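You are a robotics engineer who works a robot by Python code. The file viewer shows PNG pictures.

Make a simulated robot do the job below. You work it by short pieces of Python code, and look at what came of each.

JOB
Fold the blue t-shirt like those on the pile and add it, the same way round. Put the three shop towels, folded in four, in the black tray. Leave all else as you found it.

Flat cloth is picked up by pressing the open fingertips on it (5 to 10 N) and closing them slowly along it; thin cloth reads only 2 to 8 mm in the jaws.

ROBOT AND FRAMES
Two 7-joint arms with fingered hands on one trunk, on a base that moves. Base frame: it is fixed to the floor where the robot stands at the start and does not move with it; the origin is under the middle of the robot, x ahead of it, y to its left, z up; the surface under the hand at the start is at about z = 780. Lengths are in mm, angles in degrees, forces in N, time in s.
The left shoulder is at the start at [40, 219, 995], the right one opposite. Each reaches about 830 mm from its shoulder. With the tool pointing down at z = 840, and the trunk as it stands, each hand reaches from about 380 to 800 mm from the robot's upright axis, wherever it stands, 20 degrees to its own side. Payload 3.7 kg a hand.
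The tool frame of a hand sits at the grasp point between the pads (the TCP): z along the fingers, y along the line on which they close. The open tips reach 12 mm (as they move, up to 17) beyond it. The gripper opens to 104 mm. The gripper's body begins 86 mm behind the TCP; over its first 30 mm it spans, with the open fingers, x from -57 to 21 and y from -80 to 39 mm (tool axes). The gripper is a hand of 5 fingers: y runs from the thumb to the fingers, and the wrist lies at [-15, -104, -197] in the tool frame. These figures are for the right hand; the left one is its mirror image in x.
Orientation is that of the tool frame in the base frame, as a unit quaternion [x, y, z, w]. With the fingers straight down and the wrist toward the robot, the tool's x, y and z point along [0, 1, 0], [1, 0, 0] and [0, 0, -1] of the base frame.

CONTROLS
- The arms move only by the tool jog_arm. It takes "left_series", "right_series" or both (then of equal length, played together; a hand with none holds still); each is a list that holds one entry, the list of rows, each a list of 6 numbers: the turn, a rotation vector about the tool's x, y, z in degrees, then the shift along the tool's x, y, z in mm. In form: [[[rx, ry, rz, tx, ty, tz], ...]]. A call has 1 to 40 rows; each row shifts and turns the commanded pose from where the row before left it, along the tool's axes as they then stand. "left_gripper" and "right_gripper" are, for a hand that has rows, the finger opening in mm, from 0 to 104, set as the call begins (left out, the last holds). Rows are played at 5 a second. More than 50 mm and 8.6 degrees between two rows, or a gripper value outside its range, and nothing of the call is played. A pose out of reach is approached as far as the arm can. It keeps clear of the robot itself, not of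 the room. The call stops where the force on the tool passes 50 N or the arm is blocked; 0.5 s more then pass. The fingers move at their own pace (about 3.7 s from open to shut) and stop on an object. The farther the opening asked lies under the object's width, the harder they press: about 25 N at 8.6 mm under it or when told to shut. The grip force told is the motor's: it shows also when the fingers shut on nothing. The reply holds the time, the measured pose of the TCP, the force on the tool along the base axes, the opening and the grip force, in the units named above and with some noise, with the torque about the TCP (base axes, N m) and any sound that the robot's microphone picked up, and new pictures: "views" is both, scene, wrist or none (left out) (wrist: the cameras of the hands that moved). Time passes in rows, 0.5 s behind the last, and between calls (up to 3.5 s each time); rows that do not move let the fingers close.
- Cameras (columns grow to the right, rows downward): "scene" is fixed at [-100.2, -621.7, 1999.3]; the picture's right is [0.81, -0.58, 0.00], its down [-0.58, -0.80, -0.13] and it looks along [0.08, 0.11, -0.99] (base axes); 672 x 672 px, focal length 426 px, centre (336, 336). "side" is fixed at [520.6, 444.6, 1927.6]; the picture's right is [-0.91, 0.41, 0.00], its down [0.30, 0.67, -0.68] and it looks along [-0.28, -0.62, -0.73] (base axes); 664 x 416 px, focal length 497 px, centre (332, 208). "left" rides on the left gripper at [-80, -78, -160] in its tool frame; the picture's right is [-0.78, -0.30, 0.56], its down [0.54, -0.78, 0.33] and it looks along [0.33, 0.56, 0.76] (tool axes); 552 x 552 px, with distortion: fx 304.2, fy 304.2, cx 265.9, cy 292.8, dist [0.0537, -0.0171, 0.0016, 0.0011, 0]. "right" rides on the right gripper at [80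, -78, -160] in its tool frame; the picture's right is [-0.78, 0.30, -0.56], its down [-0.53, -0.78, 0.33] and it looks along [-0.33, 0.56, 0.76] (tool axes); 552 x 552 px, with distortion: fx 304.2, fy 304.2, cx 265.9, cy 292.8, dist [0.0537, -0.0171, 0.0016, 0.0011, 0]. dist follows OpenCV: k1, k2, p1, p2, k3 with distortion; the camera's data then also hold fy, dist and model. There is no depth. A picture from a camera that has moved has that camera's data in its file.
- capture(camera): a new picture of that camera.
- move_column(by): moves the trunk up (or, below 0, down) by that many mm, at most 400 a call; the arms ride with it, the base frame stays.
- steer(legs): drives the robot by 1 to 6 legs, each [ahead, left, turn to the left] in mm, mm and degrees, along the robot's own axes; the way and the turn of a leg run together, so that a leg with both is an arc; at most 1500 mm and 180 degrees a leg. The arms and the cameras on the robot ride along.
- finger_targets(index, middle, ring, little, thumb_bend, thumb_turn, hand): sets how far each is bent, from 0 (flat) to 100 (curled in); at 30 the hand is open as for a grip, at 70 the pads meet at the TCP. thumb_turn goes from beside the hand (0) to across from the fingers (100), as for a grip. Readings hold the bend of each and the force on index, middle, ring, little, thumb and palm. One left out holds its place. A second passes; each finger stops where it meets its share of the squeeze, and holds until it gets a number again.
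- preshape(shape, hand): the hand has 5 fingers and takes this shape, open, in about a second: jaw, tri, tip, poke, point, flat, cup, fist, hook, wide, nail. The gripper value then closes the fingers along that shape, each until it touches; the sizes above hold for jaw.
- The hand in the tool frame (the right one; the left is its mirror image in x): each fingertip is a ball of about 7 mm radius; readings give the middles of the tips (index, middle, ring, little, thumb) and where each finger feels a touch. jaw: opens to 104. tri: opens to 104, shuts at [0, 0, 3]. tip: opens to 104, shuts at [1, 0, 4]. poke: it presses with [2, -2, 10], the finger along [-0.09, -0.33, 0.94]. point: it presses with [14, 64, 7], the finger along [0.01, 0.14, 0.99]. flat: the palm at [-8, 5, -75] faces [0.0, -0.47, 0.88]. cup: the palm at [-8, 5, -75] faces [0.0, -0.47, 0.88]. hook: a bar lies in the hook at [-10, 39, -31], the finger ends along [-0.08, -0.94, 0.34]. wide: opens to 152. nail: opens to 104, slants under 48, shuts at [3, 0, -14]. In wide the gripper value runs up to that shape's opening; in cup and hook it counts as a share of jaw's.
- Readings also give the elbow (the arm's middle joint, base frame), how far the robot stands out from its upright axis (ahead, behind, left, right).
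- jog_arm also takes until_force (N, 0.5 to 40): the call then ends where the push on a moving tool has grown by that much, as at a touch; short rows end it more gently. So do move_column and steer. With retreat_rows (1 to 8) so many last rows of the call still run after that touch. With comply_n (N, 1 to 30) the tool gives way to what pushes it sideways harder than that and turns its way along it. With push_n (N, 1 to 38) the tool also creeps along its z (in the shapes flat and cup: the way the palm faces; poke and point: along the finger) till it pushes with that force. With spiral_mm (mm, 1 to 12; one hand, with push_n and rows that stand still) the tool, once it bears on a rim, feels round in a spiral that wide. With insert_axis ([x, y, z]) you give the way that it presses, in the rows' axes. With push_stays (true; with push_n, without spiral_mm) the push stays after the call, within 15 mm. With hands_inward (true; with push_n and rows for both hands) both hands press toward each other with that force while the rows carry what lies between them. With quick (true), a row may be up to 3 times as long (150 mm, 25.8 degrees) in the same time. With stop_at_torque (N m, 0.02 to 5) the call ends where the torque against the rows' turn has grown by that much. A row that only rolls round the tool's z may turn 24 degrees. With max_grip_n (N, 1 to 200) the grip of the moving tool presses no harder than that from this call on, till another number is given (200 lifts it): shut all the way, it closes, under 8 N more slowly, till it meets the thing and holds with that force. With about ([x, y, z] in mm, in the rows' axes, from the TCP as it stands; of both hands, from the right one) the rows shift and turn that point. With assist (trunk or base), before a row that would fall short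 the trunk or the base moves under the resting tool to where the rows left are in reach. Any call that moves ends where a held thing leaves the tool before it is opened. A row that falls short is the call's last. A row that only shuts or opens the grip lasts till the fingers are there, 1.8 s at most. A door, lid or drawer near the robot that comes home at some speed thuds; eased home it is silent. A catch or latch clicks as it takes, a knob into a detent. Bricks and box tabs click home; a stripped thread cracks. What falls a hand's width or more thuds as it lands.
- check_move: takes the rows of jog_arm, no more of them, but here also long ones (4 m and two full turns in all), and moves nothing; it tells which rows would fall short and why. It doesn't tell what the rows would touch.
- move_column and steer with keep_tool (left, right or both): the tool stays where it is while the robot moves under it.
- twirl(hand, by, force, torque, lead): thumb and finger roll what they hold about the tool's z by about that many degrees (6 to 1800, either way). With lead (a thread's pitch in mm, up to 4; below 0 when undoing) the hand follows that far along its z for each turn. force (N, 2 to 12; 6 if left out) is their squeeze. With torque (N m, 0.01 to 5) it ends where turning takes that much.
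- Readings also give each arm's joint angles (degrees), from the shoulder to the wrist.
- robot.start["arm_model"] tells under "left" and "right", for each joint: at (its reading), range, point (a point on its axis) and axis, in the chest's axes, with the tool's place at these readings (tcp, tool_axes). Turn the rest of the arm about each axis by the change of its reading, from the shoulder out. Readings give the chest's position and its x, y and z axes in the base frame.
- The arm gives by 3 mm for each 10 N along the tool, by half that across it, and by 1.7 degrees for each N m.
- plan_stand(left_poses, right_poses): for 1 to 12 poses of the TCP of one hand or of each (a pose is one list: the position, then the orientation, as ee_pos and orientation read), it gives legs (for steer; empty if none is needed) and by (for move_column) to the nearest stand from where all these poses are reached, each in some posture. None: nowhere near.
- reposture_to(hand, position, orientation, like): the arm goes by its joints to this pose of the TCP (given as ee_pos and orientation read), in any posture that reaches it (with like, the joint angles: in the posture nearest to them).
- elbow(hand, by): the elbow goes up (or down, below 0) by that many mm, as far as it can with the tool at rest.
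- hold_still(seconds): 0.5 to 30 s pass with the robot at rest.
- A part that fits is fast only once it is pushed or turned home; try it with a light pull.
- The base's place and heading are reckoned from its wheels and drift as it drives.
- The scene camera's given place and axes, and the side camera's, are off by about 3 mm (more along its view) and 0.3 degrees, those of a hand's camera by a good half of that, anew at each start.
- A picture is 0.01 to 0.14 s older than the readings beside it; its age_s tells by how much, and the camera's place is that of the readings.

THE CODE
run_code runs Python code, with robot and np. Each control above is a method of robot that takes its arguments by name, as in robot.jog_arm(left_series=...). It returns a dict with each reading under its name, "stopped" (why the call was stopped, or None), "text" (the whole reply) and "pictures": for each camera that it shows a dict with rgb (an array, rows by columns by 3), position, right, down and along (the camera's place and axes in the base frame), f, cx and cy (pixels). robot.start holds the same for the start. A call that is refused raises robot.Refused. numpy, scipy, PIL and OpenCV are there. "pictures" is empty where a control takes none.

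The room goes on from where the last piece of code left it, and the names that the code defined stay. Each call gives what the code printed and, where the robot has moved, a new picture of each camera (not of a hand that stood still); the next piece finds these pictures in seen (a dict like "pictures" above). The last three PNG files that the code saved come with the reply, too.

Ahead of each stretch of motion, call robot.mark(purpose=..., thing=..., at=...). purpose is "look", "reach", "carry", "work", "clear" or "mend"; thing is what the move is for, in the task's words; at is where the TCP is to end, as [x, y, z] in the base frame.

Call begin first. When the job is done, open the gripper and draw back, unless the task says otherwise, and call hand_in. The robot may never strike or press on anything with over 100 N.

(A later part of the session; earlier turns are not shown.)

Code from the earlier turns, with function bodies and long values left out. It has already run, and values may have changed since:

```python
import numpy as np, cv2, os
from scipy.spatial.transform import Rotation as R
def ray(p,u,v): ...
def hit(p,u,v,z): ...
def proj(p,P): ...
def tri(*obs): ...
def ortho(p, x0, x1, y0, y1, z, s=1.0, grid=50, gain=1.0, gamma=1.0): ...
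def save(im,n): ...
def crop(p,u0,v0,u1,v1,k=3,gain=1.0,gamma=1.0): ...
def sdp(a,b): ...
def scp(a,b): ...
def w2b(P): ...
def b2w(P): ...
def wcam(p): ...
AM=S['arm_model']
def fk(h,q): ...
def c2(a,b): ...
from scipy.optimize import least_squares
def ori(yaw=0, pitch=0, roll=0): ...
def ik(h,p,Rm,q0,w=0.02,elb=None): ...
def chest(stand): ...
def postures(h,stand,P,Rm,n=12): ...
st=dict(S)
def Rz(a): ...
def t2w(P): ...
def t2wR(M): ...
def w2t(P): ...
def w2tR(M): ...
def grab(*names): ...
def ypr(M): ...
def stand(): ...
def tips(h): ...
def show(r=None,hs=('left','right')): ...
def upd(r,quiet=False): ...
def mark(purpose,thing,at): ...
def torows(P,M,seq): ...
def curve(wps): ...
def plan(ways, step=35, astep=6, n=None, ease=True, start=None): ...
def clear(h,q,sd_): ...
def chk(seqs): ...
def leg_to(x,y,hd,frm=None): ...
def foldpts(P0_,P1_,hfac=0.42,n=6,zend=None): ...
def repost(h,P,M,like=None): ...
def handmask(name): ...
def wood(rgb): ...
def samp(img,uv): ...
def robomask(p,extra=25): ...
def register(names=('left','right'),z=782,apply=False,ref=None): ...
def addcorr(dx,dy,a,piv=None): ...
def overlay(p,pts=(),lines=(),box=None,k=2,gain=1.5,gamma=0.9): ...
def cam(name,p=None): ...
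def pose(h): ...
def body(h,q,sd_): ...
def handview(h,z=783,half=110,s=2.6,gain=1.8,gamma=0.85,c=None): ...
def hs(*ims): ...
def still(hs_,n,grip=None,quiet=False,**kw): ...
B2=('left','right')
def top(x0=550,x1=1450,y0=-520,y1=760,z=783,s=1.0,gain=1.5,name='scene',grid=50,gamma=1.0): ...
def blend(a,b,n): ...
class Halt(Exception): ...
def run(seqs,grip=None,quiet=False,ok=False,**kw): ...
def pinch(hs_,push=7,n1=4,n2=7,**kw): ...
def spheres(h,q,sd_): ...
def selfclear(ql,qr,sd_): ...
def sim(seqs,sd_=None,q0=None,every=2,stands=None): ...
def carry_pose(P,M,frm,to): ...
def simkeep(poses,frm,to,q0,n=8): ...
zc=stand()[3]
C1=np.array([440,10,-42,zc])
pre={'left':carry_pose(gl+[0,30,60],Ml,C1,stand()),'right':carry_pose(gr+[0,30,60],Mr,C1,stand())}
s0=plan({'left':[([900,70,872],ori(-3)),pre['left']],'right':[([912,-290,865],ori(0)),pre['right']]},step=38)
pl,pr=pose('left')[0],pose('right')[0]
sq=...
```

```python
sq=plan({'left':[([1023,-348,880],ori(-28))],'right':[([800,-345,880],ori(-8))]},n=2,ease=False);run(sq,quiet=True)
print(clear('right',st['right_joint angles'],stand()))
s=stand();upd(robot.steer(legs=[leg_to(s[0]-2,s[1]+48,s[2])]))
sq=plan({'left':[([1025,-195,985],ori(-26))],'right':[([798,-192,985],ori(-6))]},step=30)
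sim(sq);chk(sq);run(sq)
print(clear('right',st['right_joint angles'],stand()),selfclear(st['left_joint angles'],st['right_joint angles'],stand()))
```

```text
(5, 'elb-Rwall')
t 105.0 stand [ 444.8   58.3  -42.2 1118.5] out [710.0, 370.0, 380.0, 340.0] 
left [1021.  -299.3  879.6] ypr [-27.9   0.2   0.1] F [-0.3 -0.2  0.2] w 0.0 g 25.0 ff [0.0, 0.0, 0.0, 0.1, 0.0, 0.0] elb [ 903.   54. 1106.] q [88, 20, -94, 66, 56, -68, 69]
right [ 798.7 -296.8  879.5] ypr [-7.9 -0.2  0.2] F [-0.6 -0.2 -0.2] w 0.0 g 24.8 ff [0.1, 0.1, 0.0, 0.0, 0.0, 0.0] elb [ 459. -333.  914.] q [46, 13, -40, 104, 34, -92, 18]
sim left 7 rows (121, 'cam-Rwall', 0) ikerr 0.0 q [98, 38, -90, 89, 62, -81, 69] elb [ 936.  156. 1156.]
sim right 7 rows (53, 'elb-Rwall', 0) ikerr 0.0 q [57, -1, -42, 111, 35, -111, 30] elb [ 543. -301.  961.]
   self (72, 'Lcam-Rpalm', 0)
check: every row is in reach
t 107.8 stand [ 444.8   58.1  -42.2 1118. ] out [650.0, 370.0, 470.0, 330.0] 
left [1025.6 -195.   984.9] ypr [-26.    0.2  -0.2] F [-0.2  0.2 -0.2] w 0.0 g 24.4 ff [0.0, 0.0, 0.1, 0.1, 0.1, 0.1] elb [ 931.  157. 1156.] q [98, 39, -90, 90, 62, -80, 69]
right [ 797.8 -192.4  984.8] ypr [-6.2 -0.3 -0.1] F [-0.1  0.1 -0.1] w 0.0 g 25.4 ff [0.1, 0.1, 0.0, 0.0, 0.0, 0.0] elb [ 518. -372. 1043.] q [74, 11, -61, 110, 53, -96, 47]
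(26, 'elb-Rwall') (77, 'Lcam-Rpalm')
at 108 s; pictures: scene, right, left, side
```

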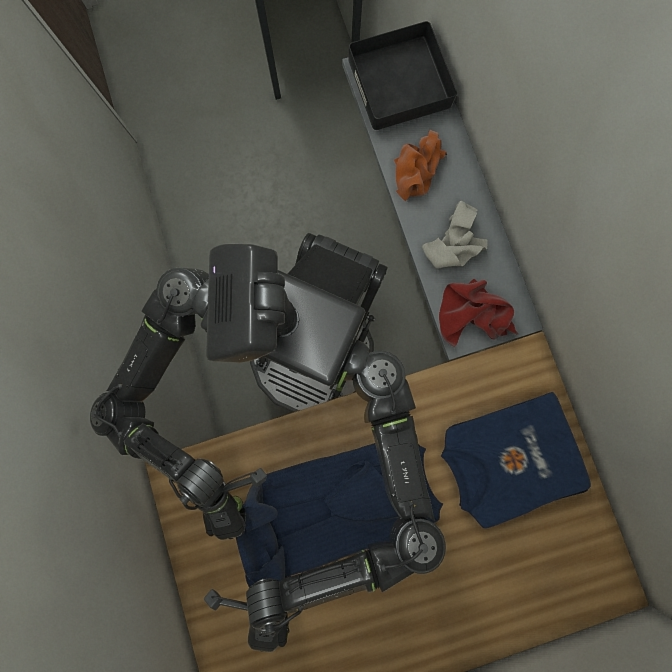

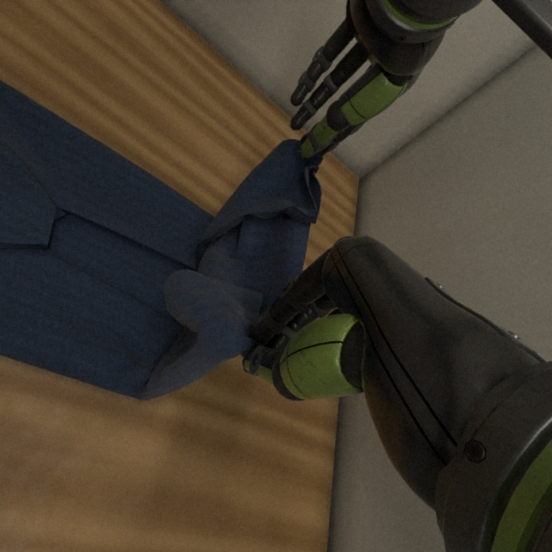

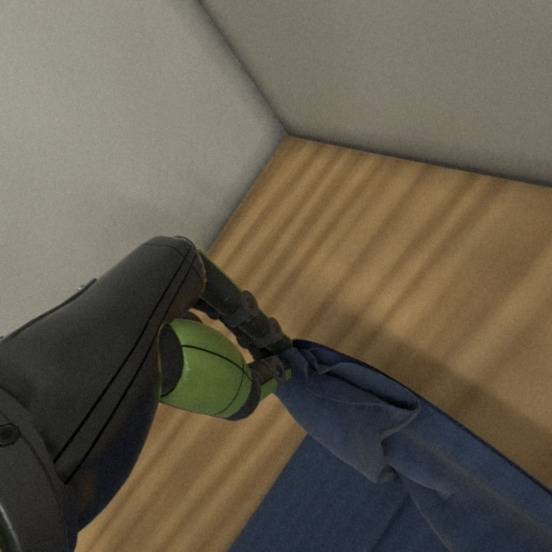

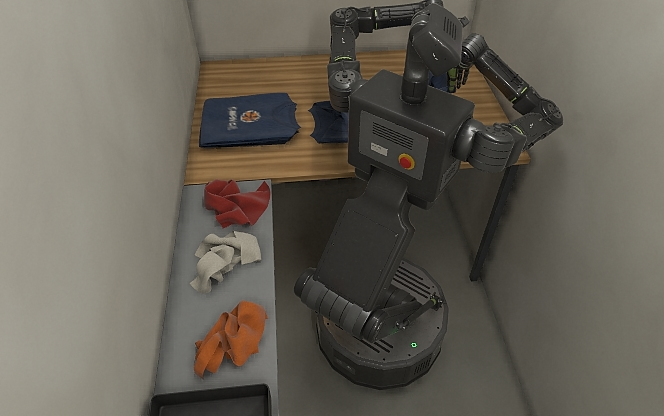

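```python
def ik(h,p,Rm,q0,w=0.02,elb=None):
    rg=np.array(AM[h]['range']);lo=rg[:,0]+1;hi=rg[:,1]-1;mg=np.array([25,33,25,0,25,22,25.])
    q0=np.clip(q0,lo+.01,hi-.01)
    def f(q):
        P,RR,pts,_=fk(h,q)
        e=[P-p,R.from_matrix(RR@Rm.T).as_rotvec()*300,(q-q0)*w,0.08*(np.maximum(0,lo+mg-q)+np.maximum(0,q-hi+mg))]
        if elb is not None: e.append((pts[3]-elb)*0.02)
        return np.concatenate(e)
    s=least_squares(f,q0,bounds=(lo,hi))
    return s.x,np.linalg.norm(s.fun[:6])
al,ar=np.array([1026,-78,1085.]),np.array([798,-75,1085.])
s2=plan({'left':[(al,ori(-24))],'right':[(ar,ori(-3))]},step=30);q=sim(s2)
C2=np.array([430,105,-8,zc])
q=simkeep({'left':(al,ori(-24)),'right':(ar,ori(-3))},stand(),C2,q)
s3=plan({'left':[([1026,243,815],ori(-15,0,-10))],'right':[([805,238,815],ori(10,0,-10))]},start={'left':(al,ori(-24)),'right':(ar,ori(-3))});q=sim(s3,C2,q)
chk(s2);run(s2)
```

```text
sim left 7 rows (223, 'cam-Rwall', 0) ikerr 0.0 q [110, 55, -85, 102, 72, -92, 62] elb [ 928.  254. 1186.]
sim right 7 rows (20, 'elb-Rwall', 0) ikerr 0.0 q [111, 3, -78, 104, 80, -82, 66] elb [ 550. -324. 1238.]
   self (77, 'Lcam-Rpalm', 0)
sim left 8 rows (273, 'sh-table', 0) ikerr 0.0 q [108, -7, -87, 46, 79, -73, 39] elb [ 787.  220. 1214.]
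sim right 8 rows (54, 'elb-Rwall', 7) ikerr 0.0 q [116, 45, -82, 127, 84, -92, 77] elb [ 622. -353. 1225.]
   self (79, 'Lcam-Rpalm', 0)
sim left 15 rows (84, 'palm-table', 14) ikerr 0.0 q [82, 51, -99, 92, 63, -41, 51] elb [ 743.  521. 1085.]
sim right 15 rows (61, 'elb-Rwall', 0) ikerr 0.0 q [73, -17, -98, 89, 37, -96, 86] elb [ 736.  -43. 1032.]
   self (80, 'Lcam-Rpalm', 0)
check: every row is in reach
t 109.8 stand [ 444.8   58.1  -42.2 1118.9] out [570.0, 370.0, 540.0, 280.0] 
left [1025.8  -78.3 1085.6] ypr [-24.3  -0.1   0.1] F [-0.2  0.  -0.1] w 0.0 g 24.9 ff [0.0, 0.0, 0.0, 0.1, 0.1, 0.0] elb [ 922.  253. 1187.] q [110, 56, -84, 102, 72, -92, 61]
right [ 796.1  -74.8 1085. ] ypr [-3.   0.2  0.2] F [-0.2  0.2 -0.6] w 0.0 g 24.4 ff [0.1, 0.0, 0.0, 0.0, 0.1, 0.1] elb [ 566. -324. 1190.] q [102, -1, -69, 104, 72, -92, 64]
at 110 s; pictures: scene, right, left, side
```

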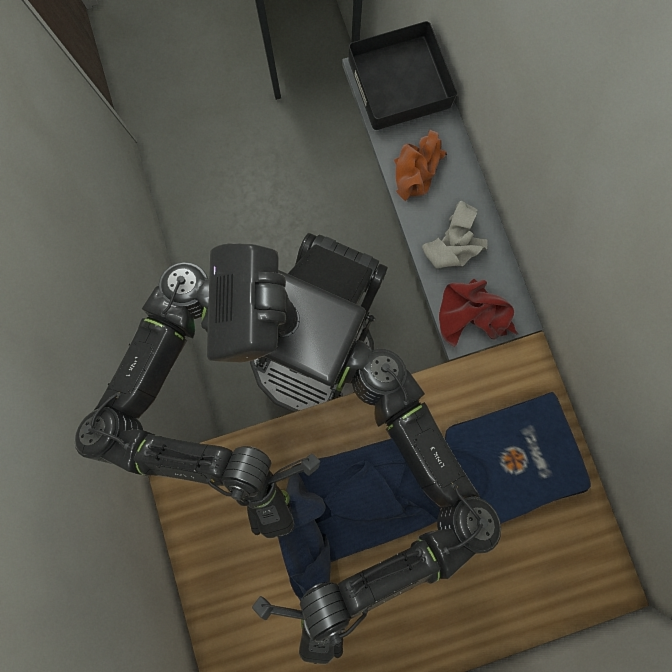

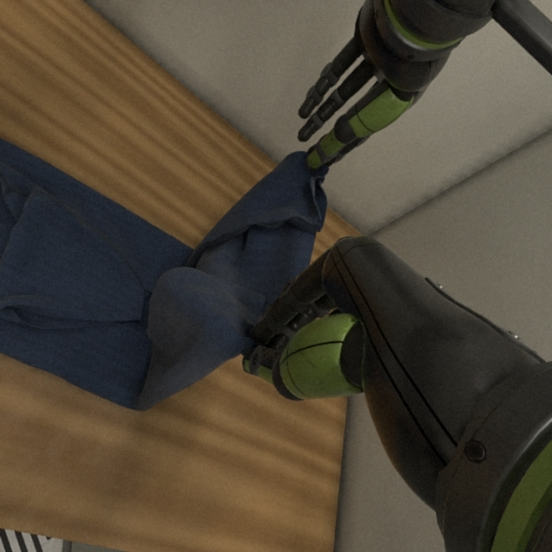

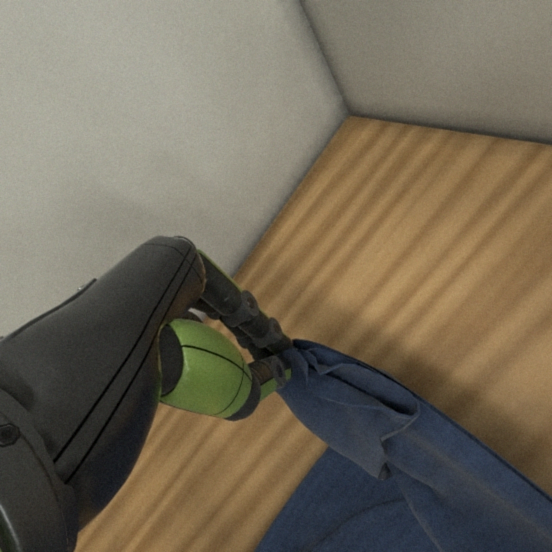

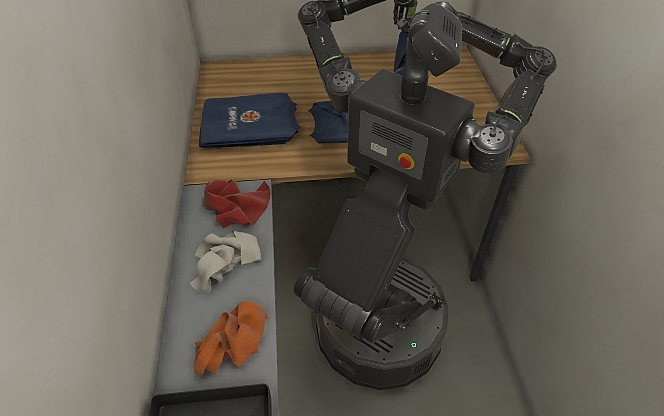

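```python
r=upd(robot.steer(legs=[leg_to(*C2[:3])],keep_tool='both'))
assert not r['stopped']
sq=plan({'left':[([1027,10,1040],ori(-21)),([1027,120,940],ori(-18,0,-5))],'right':[([799,10,1040],ori(0)),([801,118,940],ori(5,0,-5))]},step=30)
sim(sq);chk(sq);run(sq)
```

```text
t 116.4 stand [ 425.4  101.6   -7.9 1118.4] out [670.0, 370.0, 280.0, 490.0] 
left [1026.6  -78.2 1085. ] ypr [-24.2  -0.3   0.4] F [-0.1 -0.1  0. ] w 0.0 g 25.3 ff [0.0, 0.1, 0.0, 0.0, 0.0, 0.1] elb [ 785.  218. 1207.] q [106, -7, -82, 45, 75, -76, 38]
right [ 797.5  -75.  1085.3] ypr [-2.5  0.2  0.3] F [ 0.1  0.1 -0.4] w 0.0 g 25.0 ff [0.1, 0.0, 0.1, 0.0, 0.1, 0.0] elb [ 656. -342. 1168.] q [99, 40, -62, 127, 78, -106, 75]
sim left 11 rows (212, 'palm-table', 10) ikerr 0.0 q [94, 34, -92, 89, 67, -62, 54] elb [ 789.  435. 1135.]
sim right 11 rows (59, 'elb-Rwall', 0) ikerr 0.0 q [100, 5, -94, 116, 61, -92, 97] elb [ 744. -168. 1173.]
   self (81, 'Lcam-Rpalm', 0)
check: every row is in reach
t 120.3 stand [ 425.4  101.5   -7.9 1118.7] out [640.0, 370.0, 450.0, 280.0] 
left [1026.9  121.1  940.7] ypr [-17.9  -0.1  -5.1] F [-0.3  0.1  0. ] w 0.0 g 24.8 ff [0.0, 0.0, 0.0, 0.1, 0.1, 0.0] elb [ 791.  437. 1119.] q [90, 34, -86, 90, 65, -65, 53]
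right [800.7 119.9 939.6] ypr [ 5.  -0.1 -5.1] F [-0.1 -0.3 -0.2] w 0.0 g 25.3 ff [0.1, 0.0, 0.0, 0.0, 0.1, 0.0] elb [ 748. -168. 1149.] q [95, 4, -90, 116, 59, -97, 95]
at 120 s; pictures: scene, right, left, side
```

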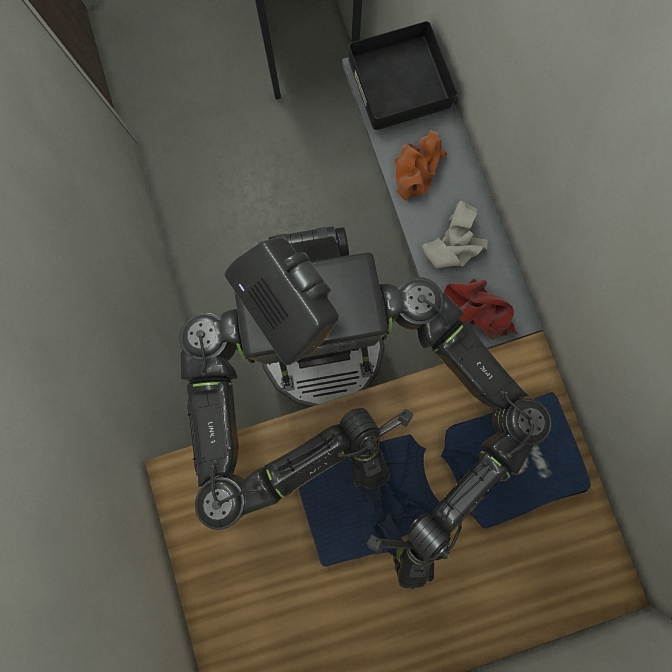

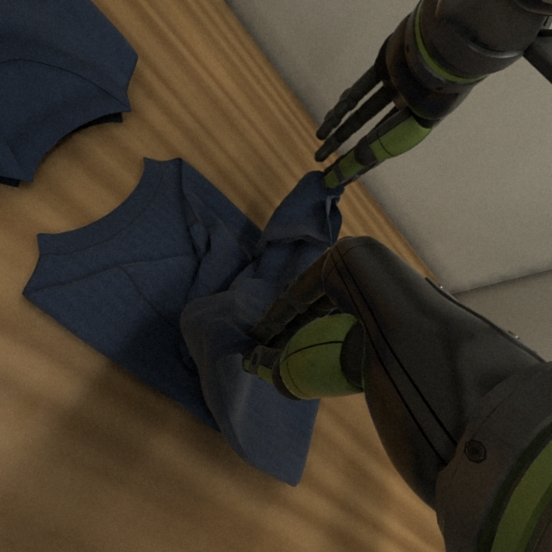

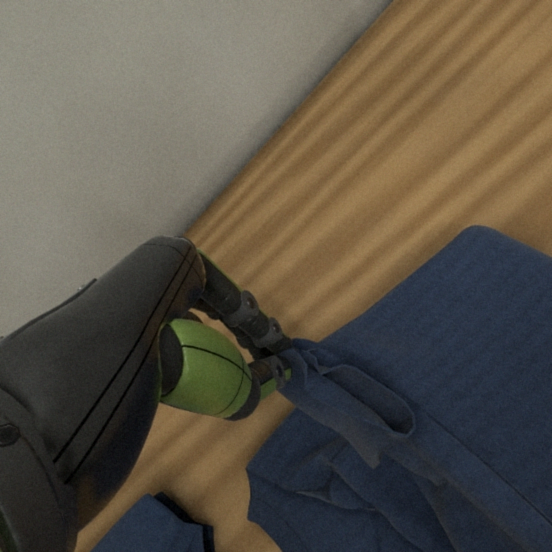

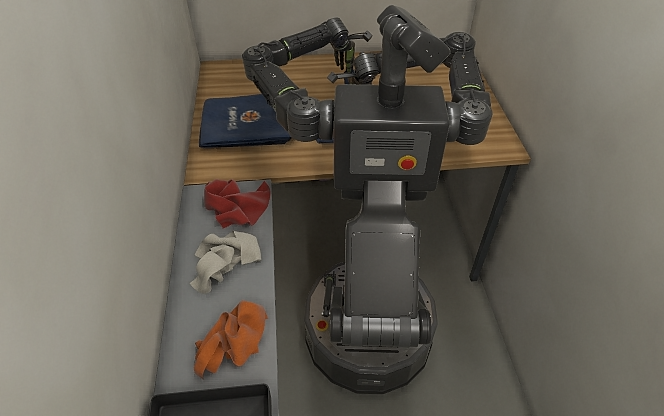

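```python
sq=plan({'left':[([1026,185,868],ori(-16,0,-8)),([1025,228,822],ori(-15,0,-12))],'right':[([804,180,868],ori(8,0,-8)),([806,224,820],ori(10,0,-12))]},step=24)
sim(sq);chk(sq);run(sq)
grab('left','right','scene');register()
save(top(680,1150,-200,450,z=790,s=1.8,gain=1.9),'a')
```

```text
sim left 9 rows (90, 'palm-table', 8) ikerr 0.0 q [75, 50, -89, 91, 63, -45, 47] elb [ 737.  514. 1064.]
sim right 9 rows (96, 'palm-table', 8) ikerr 0.0 q [75, -17, -98, 90, 39, -96, 85] elb [ 735.  -50. 1041.]
   self (83, 'Lwr-Rpalm', 2)
check: every row is in reach
t 123.2 stand [ 425.4  101.5   -7.9 1118.4] out [620.0, 370.0, 520.0, 280.0] 
left [1025.1  228.2  821.8] ypr [-14.7  -0.1 -12. ] F [-0.1  0.1  0.8] w 0.0 g 24.8 ff [0.1, 0.0, 0.0, 0.0, 0.1, 0.0] elb [ 738.  516. 1068.] q [76, 50, -90, 92, 63, -45, 49]
right [806.1 223.4 819.8] ypr [  9.7   0.  -12.2] F [-0.4 -0.6  0.2] w 0.0 g 24.8 ff [0.0, 0.0, 0.1, 0.0, 0.0, 0.0] elb [ 729.  -53. 1019.] q [71, -16, -95, 91, 34, -100, 82]
left dx,dy,deg [-6.94  1.91 -0.33] cost 0.0253 -> 0.0022 shift at hand [-6.2 -1.6  0. ]
right dx,dy,deg [-19.87  29.54   1.29] cost 0.815 -> 0.5872 shift at hand [-22.7  38.1   0. ]
both dx,dy,deg [-10.89  11.35   0.18] cost 0.8403 -> 0.6782 shift at hand [-11.3  12.8   0. ]
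at 123 s; pictures: scene, right, left, side, a.png
```

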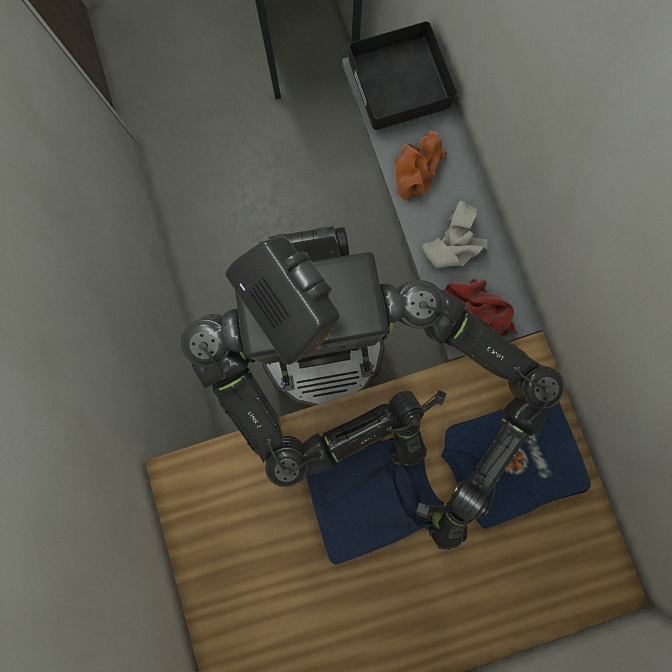

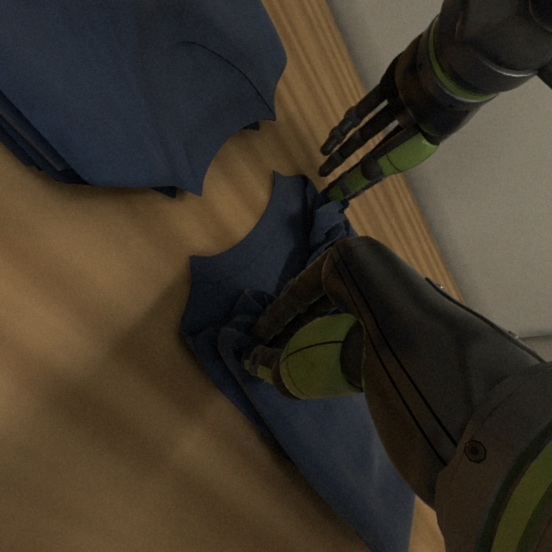

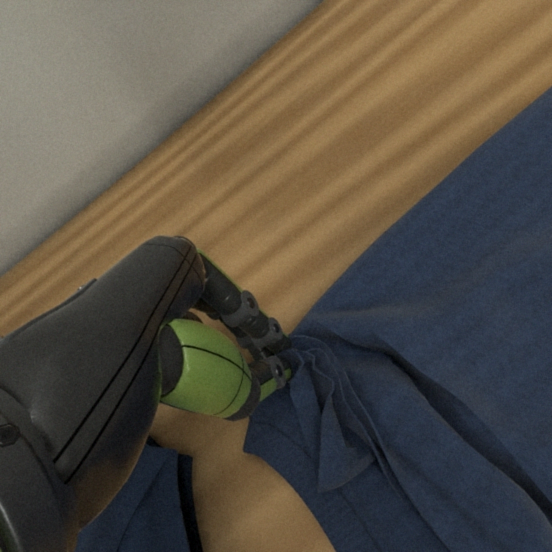

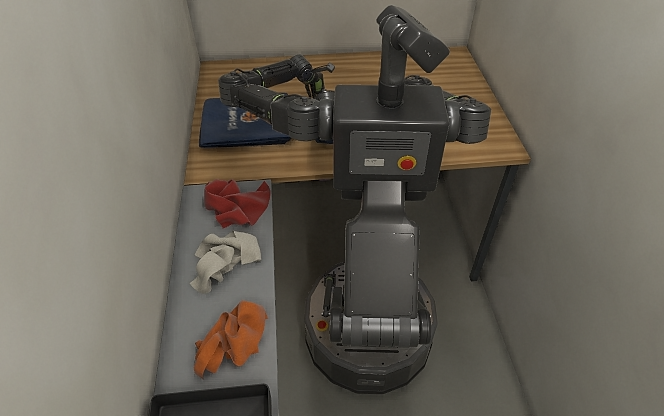

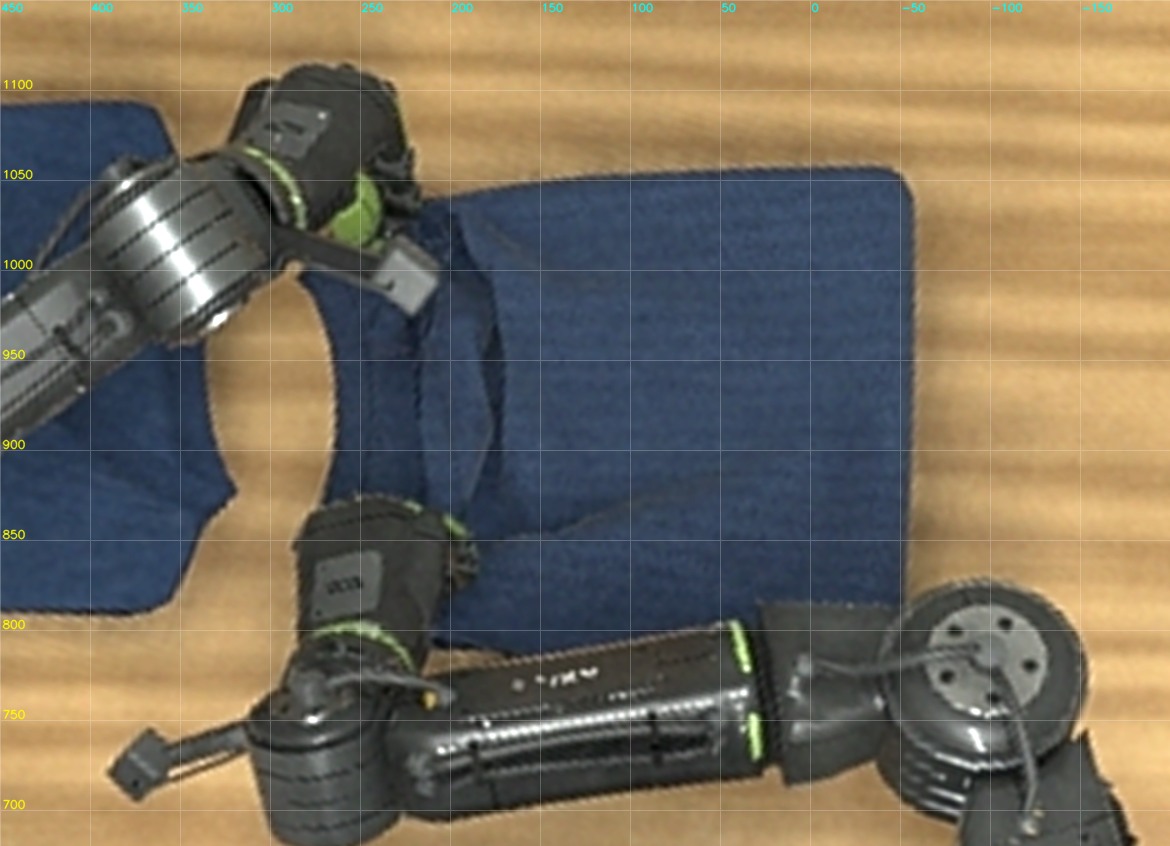

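```python
save(crop(cam('left'),200,270,552,552,3,2.6,0.9),'a')
save(crop(cam('right'),150,150,420,480,3,2.8,0.9),'b')
```

```text
at 123 s; pictures: a.png, b.png
```

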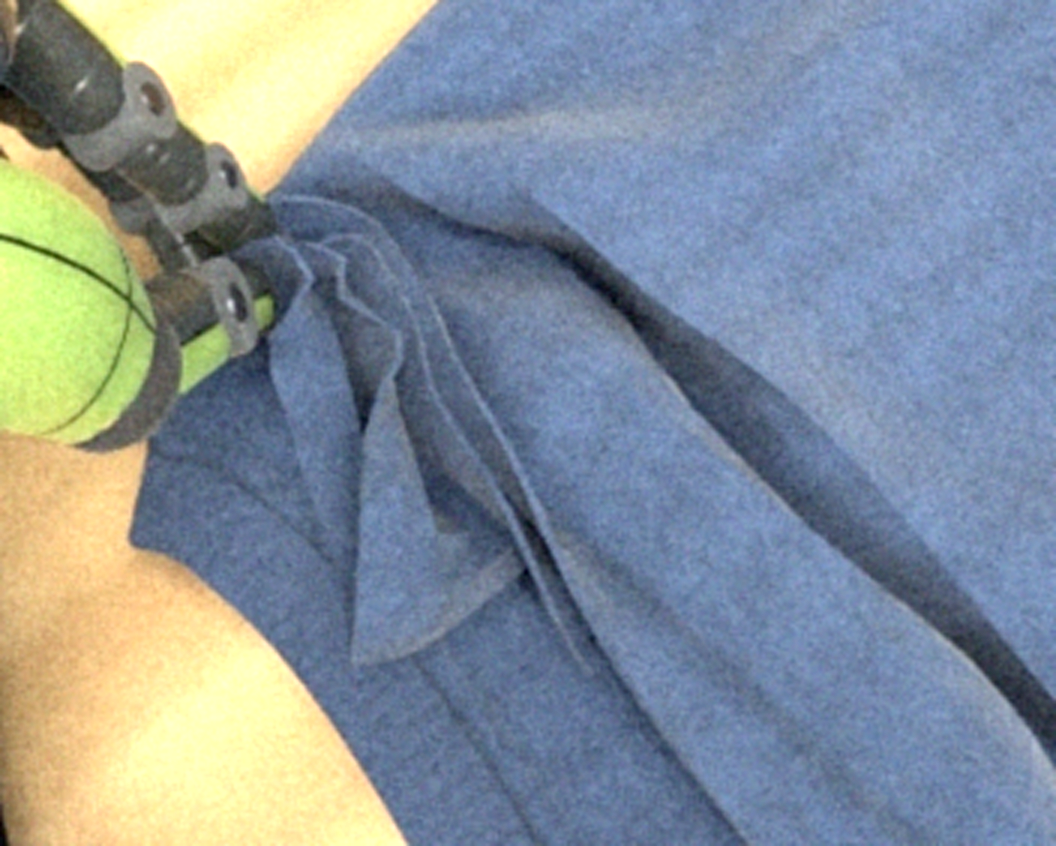

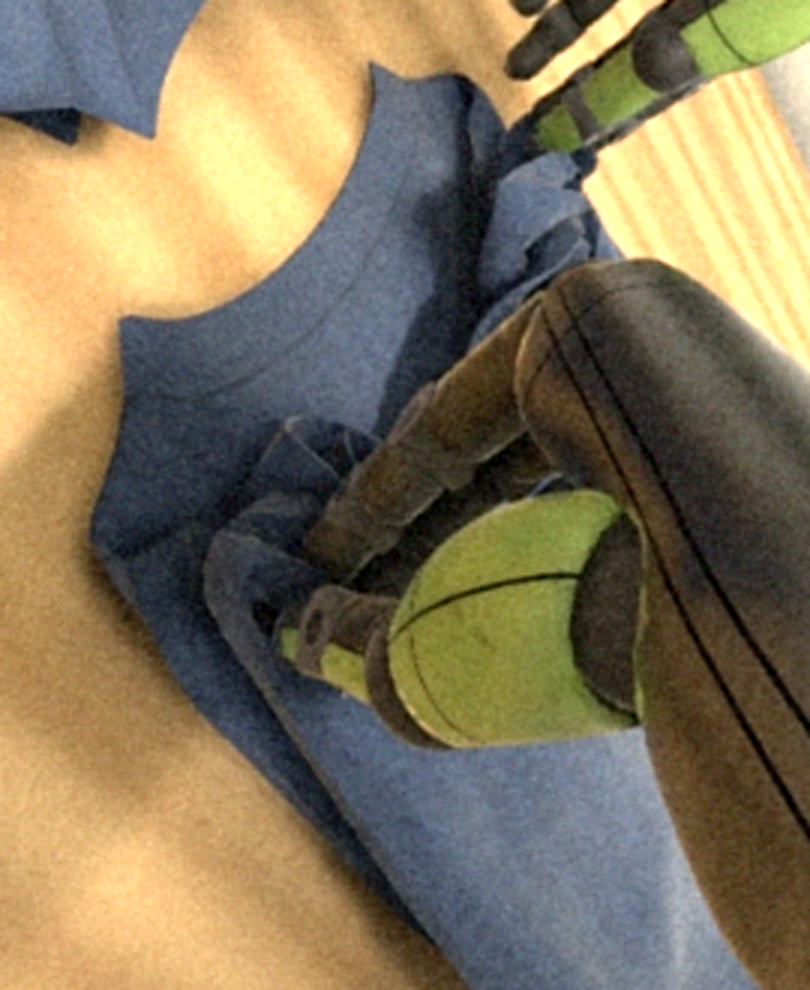

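```python
sq=plan({'left':[([1027,247,815],ori(-15,0,-18))],'right':[([804,240,816],ori(10,0,-16))]},n=3,ease=False)
chk(sq);run(sq,quiet=True)
save(top(680,1150,-200,450,z=790,s=1.8,gain=1.9),'a')
```

```text
check: every row is in reach
at 125 s; pictures: scene, right, left, side, a.png
```

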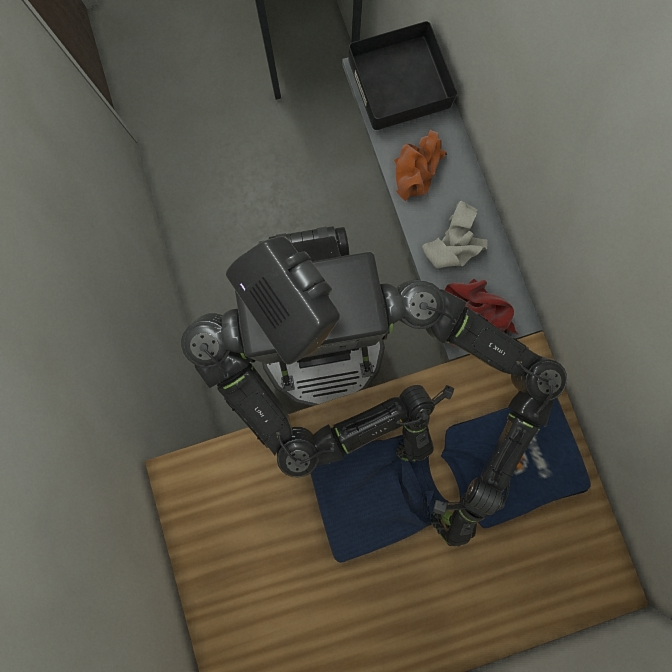

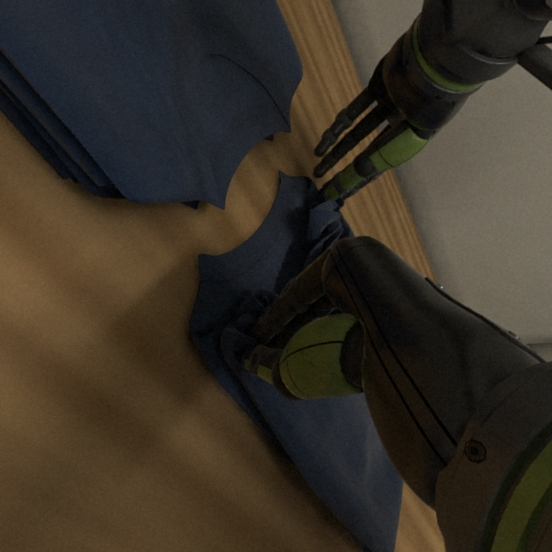

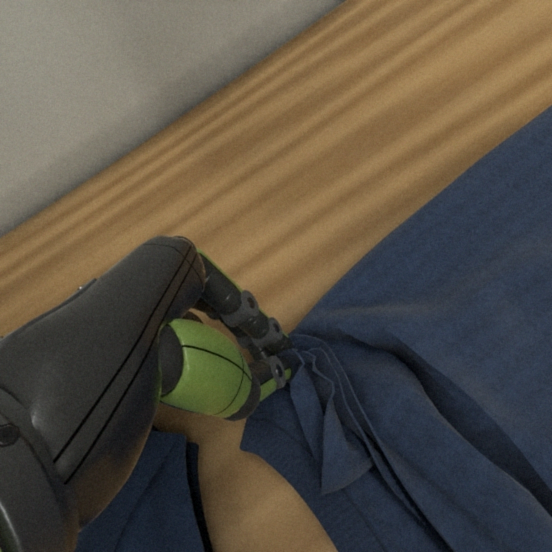

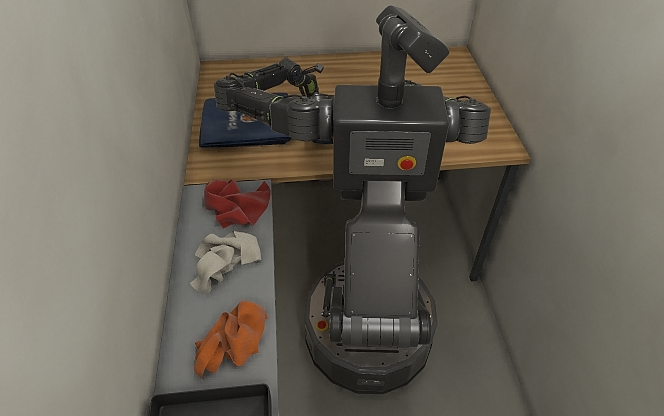

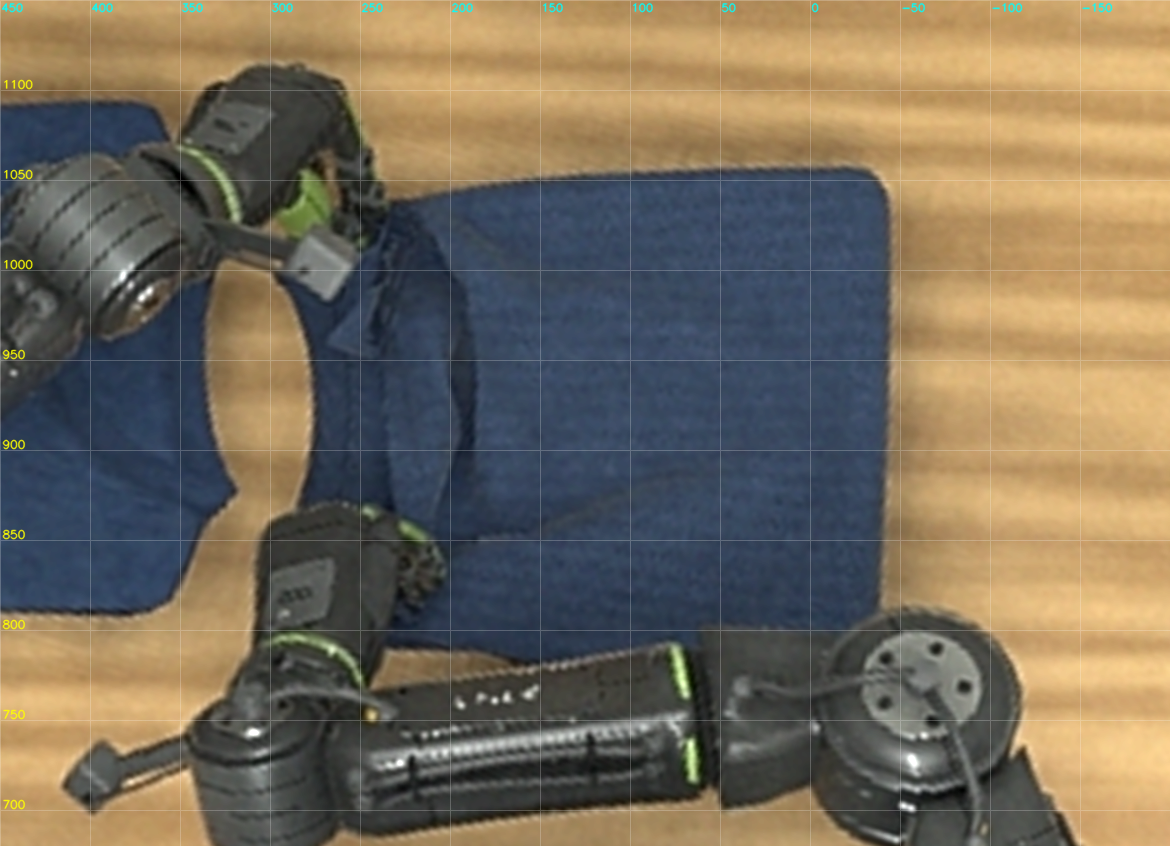

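```python
mark('clear','blue t-shirt',[1027,260,880])
a=plan({'left':[([1027,250,816],ori(-15,0,-18))],'right':[([804,243,817],ori(10,0,-16))]},n=5,ease=False)
b=plan({'left':[([1027,272,826],ori(-15,0,-12)),([1030,262,885],ori(-10,0,-3))],'right':[([804,265,827],ori(10,0,-10)),([803,250,885],ori(12,0,-3))]},n=6,ease=False,start={h:a[h][-1] for h in a})
sq={h:a[h]+b[h] for h in a};sim(sq);chk(sq)
run(sq,{'left':34,'right':34})
save(top(680,1150,-200,450,z=790,s=1.8,gain=1.9),'a')
```

```text
sim left 11 rows (78, 'palm-table', 0) ikerr 0.0 q [85, 52, -89, 96, 61, -59, 51] elb [ 736.  522. 1098.]
sim right 11 rows (92, 'palm-table', 0) ikerr 2.4 q [81, -15, -90, 94, 44, -94, 86] elb [ 744.  -59. 1073.]
   self (69, 'Lup-Rcam', 10)
check: every row is in reach
t 127.6 stand [ 425.4  101.5   -7.9 1118.6] out [640.0, 370.0, 530.0, 280.0] 
left [1029.1  261.5  885.6] ypr [-10.    0.2  -2.8] F [-0.2 -0.2  0.3] w 32.2 g 0.0 ff [0.1, 0.0, 0.0, 0.1, 0.0, 0.0] elb [ 736.  523. 1098.] q [84, 52, -88, 97, 59, -60, 52]
right [803.1 249.7 885.2] ypr [12.1  0.  -3.1] F [0.1 0.3 0.2] w 35.9 g 0.0 ff [0.0, 0.0, 0.1, 0.0, 0.0, 0.0] elb [ 740.  -59. 1053.] q [77, -15, -87, 95, 40, -97, 83]
at 128 s; pictures: scene, right, left, side, a.png
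```

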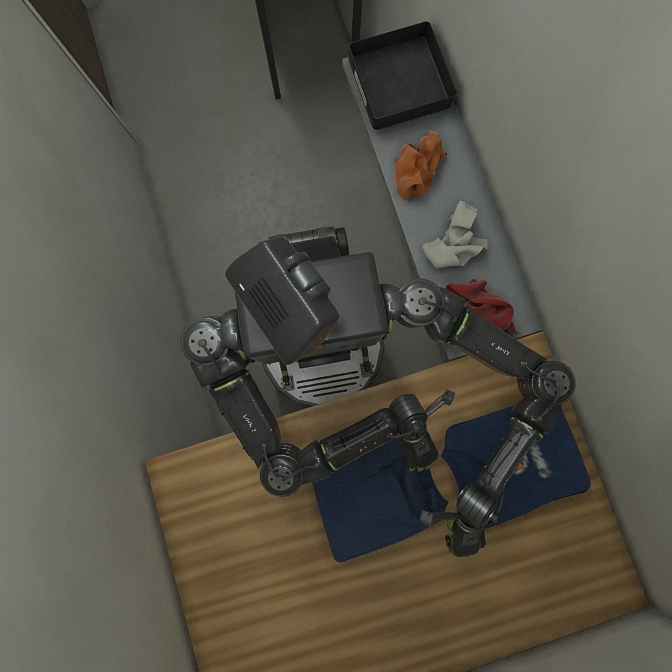

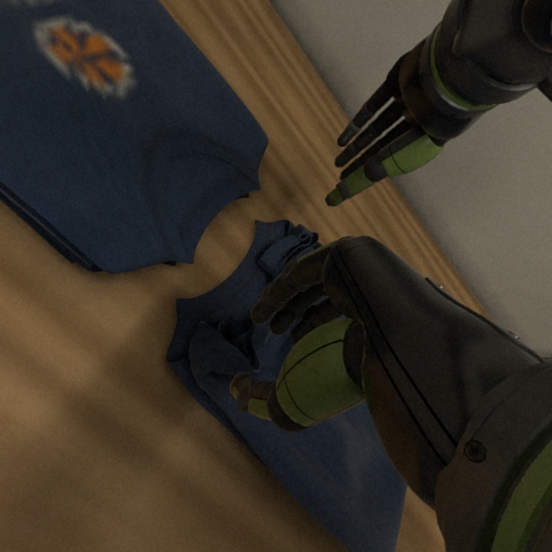

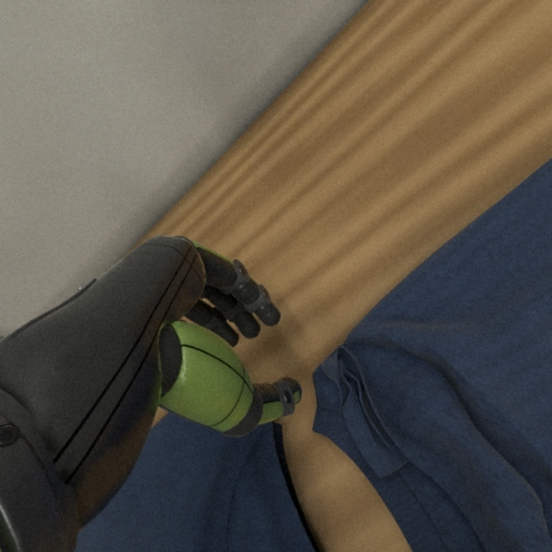

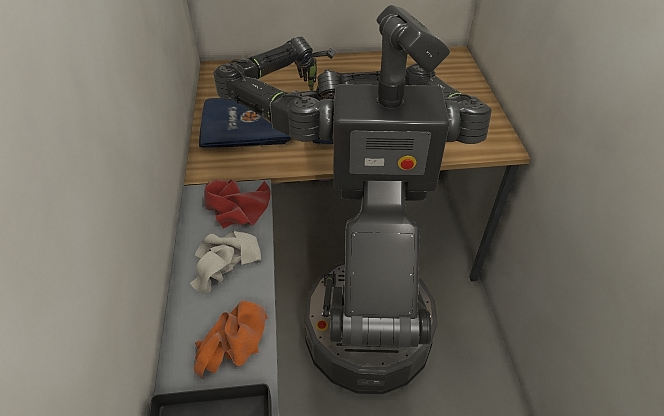

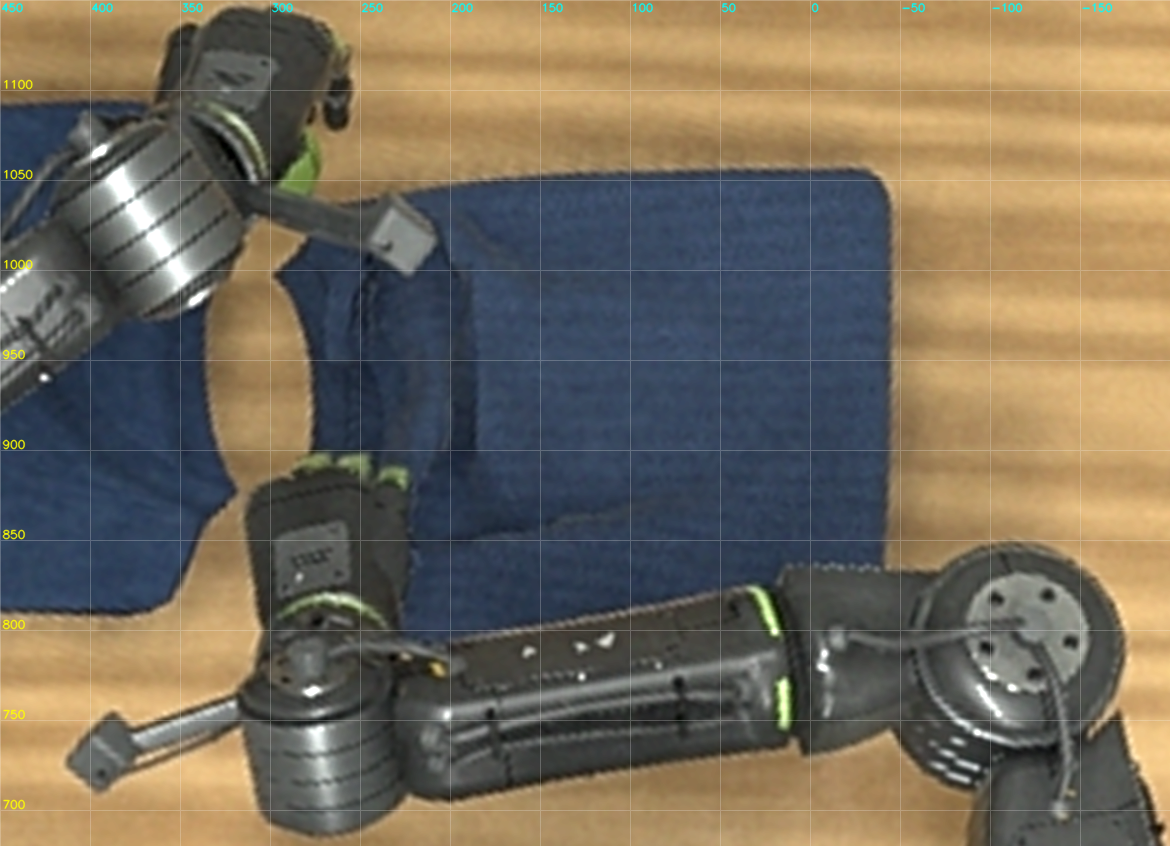

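```python
addcorr(-5,-1,0)
D1=np.array([385,-50,12,zc]);D2a=np.array([530,50,52,zc]);D2=np.array([530,165,52,zc])
YW=62
gl,gr=np.array([806,-28,800.]),np.array([1030,-34,800.]);Mg=ori(YW,14)
pre={'left':carry_pose(gl+[0,-10,60],Mg,D1,stand()),'right':carry_pose(gr+[0,-10,60],Mg,D1,stand())}
print(pre['left'][0],pre['right'][0])
s0=plan({'left':[([1020,250,900],ori(0)),([930,170,900],ori(20,5)),pre['left']],'right':[([830,60,900],ori(15)),([960,-100,890],ori(25,5)),pre['right']]},step=42,astep=7);q=sim(s0)
s1=plan({'left':[(gl,Mg)],'right':[(gr,Mg)]},start={'left':(gl+[0,-10,60],Mg),'right':(gr+[0,-10,60],Mg)});q=sim(s1,D1,q)
up={'left':(np.array([825,60,1190.]),ori(YW,5)),'right':(np.array([1049,54,1190.]),ori(YW,5))}
s2=plan({h:[up[h]] for h in B2},start={'left':(gl,Mg),'right':(gr,Mg)});q=sim(s2,D1,q)
rd={h:carry_pose(*up[h],D1,D2a) for h in B2};print([ (rd[h][0].round(),ypr(rd[h][1]).round()) for h in B2])
t0={'left':(np.array([829,300,1190.]),ori(YW,0)),'right':(np.array([1053,300,1190.]),ori(YW,0))}
s3=plan({h:[t0[h]] for h in B2},start=rd);q=sim(s3,D2a,q)
t1={h:(t0[h][0]+[0,120,-130],ori(YW,-5)) for h in B2}
s4=plan({h:[t1[h]] for h in B2},start=t0);q=sim(s4,D2a,q)
t2={h:(t1[h][0]+[0,115,0],t1[h][1]) for h in B2}
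s5=plan({h:[(np.array([t0[h][0][0],645,845]),ori(YW,-8))] for h in B2},start=t2);q=sim(s5,D2,q)
```

```text
CORR [-13.14   0.37  -0.37]
[820.41474647 -31.32983219 860.8       ] [1029.03985682 -113.10735557  860.8       ]
sim left 19 rows (129, 'palm-table', 18) ikerr 0.1 q [97, -22, -114, 80, 77, -109, 150] elb [ 755.  141. 1148.]
sim right 19 rows (52, 'elb-Rwall', 10) ikerr 0.0 q [71, 35, -75, 70, 95, -41, -27] elb [ 661. -322. 1039.]
   self (26, 'Lcam-Rcam', 14)
sim left 3 rows (69, 'palm-table', 2) ikerr 0.1 q [88, -21, -118, 78, 69, -108, 151] elb [ 688.  107. 1097.]
sim right 3 rows (44, 'elb-Rwall', 0) ikerr 0.0 q [66, 31, -74, 63, 96, -37, -34] elb [ 753. -345. 1008.]
   self (42, 'Lcam-Rfore', 0)
sim left 15 rows (82, 'palm-table', 0) ikerr 0.1 q [147, -3, -116, 76, 113, -102, 109] elb [ 559.  178. 1379.]
sim right 15 rows (58, 'elb-Rwall', 0) ikerr 18.3 q [113, -4, -75, 8, 104, -78, -34] elb [ 741. -152. 1248.]
   self (-4, 'Lcam-Rfore', 12)
[(array([ 796.,  417., 1190.]), array([102.,   5.,   0.])), (array([ 972.,  556., 1190.]), array([102.,   5.,   0.]))]
sim left 10 rows (264, 'if-Lwall', 0) ikerr 0.0 q [143, 0, -95, 87, 106, -93, 93] elb [ 512.  359. 1370.]
sim right 10 rows (134, 'lf-Lwall', 0) ikerr 11.2 q [122, 49, -86, 84, 92, -87, 27] elb [1020.  -43. 1238.]
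   self (1, 'Lcam-Rfore', 0)
sim left 7 rows (192, 'elb-Lwall', 6) ikerr 0.0 q [124, 13, -103, 95, 90, -83, 91] elb [ 503.  456. 1288.]
sim right 7 rows (249, 'if-Lwall', 6) ikerr 0.0 q [107, 33, -91, 70, 86, -74, 28] elb [1012.   60. 1200.]
   self (60, 'Lcam-Rcam', 0)
sim left 9 rows (5, 'lf-Lwall', 8) ikerr 0.0 q [101, 16, -118, 85, 71, -62, 87] elb [ 510.  618. 1166.]
sim right 9 rows (23, 'if-Lwall', 8) ikerr 0.1 q [84, 3, -92, 21, 85, -55, 10] elb [ 919.  313. 1086.]
   self (60, 'Lcam-Rcam', 0)
at 128 s; pictures: none, as the robot has not moved
```

```python
def route(D1,Dm,D2,YW,q0,y1=95,y2=420):
    Mg=ori(YW,12);gl,gr=np.array([806,-28,800.]),np.array([1030,-34,800.])
    s1=plan({'left':[(gl,Mg)],'right':[(gr,Mg)]},start={'left':(gl+[0,-10,60],Mg),'right':(gr+[0,-10,60],Mg)});q=sim(s1,D1,q0)
    X={'left':829,'right':1053}
    a={'left':(np.array([812,y1,800+y1+25.]),ori(YW,8)),'right':(np.array([1036,y1-4,800+y1+25.]),ori(YW,8))}
    q=sim(plan({h:[a[h]] for h in B2},start={'left':(gl,Mg),'right':(gr,Mg)}),D1,q)
    q=simkeep(a,D1,Dm,q,5)
    a2={h:(a[h][0]+[0,0,110],a[h][1]) for h in B2};Dm2=np.array(Dm)+[0,0,0,110]
    b={h:(np.array([X[h],y2,835+(650-y2)]),ori(YW,-3)) for h in B2}
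    q=sim(plan({h:[(np.array([X[h],280,1165.]),ori(YW,0)),b[h]] for h in B2},start=a2),Dm2,q)
    q=simkeep(b,Dm2,D2,q,5)
    q=sim(plan({h:[(np.array([X[h],645,845.]),ori(YW,-5))] for h in B2},start=b),D2,q)
q0={'left':[88,-15,-118,78,69,-105,151],'right':[66,31,-74,63,96,-37,-34]}
route([400,-85,22,zc],[480,10,35,zc],[545,170,52,zc+40],75,q0)
```

```text
sim left 3 rows (70, 'palm-table', 2) ikerr 15.6 q [81, -22, -110, 74, 62, -114, 150] elb [ 667.  114. 1065.]
sim right 3 rows (25, 'elb-Rwall', 0) ikerr 0.0 q [63, 41, -71, 68, 103, -43, -44] elb [ 802. -366. 1011.]
   self (24, 'Lcam-Rcam', 0)
sim left 7 rows (79, 'palm-table', 0) ikerr 3.3 q [113, -5, -116, 95, 87, -99, 146] elb [ 642.  205. 1231.]
sim right 7 rows (43, 'elb-Rwall', 0) ikerr 0.0 q [82, 22, -75, 55, 96, -53, -27] elb [ 833. -253. 1080.]
   self (25, 'Lcam-Rcam', 0)
sim left 5 rows (192, 'palm-table', 0) ikerr 13.0 q [103, -22, -100, 96, 82, -114, 154] elb [ 694.  263. 1179.]
sim right 5 rows (104, 'elb-Rwall', 4) ikerr 0.0 q [76, 68, -76, 105, 88, -47, -4] elb [ 912. -302. 1091.]
   self (25, 'Lcam-Rcam', 4)
sim left 15 rows (194, 'elb-Lwall', 14) ikerr 2.6 q [119, 23, -121, 100, 82, -81, 114] elb [ 542.  454. 1365.]
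sim right 15 rows (114, 'elb-Rwall', 0) ikerr 18.0 q [93, -11, -81, 8, 96, -60, -25] elb [ 844.   96. 1247.]
   self (10, 'Lcam-Rcam', 14)
sim left 5 rows (121, 'elb-Lwall', 4) ikerr 0.0 q [124, -2, -98, 103, 94, -94, 124] elb [ 581.  527. 1333.]
sim right 5 rows (250, 'if-Lwall', 0) ikerr 0.0 q [102, 58, -86, 100, 87, -71, 21] elb [1055.   49. 1200.]
   self (29, 'Lcam-Rcam', 0)
sim left 12 rows (14, 'lf-Lwall', 11) ikerr 0.0 q [94, 16, -116, 87, 61, -71, 105] elb [ 531.  625. 1170.]
sim right 12 rows (23, 'if-Lwall', 11) ikerr 0.0 q [79, 9, -89, 32, 85, -49, 0] elb [ 957.  292. 1100.]
   self (29, 'Lcam-Rcam', 0)
at 128 s; pictures: none, as the robot has not moved
```

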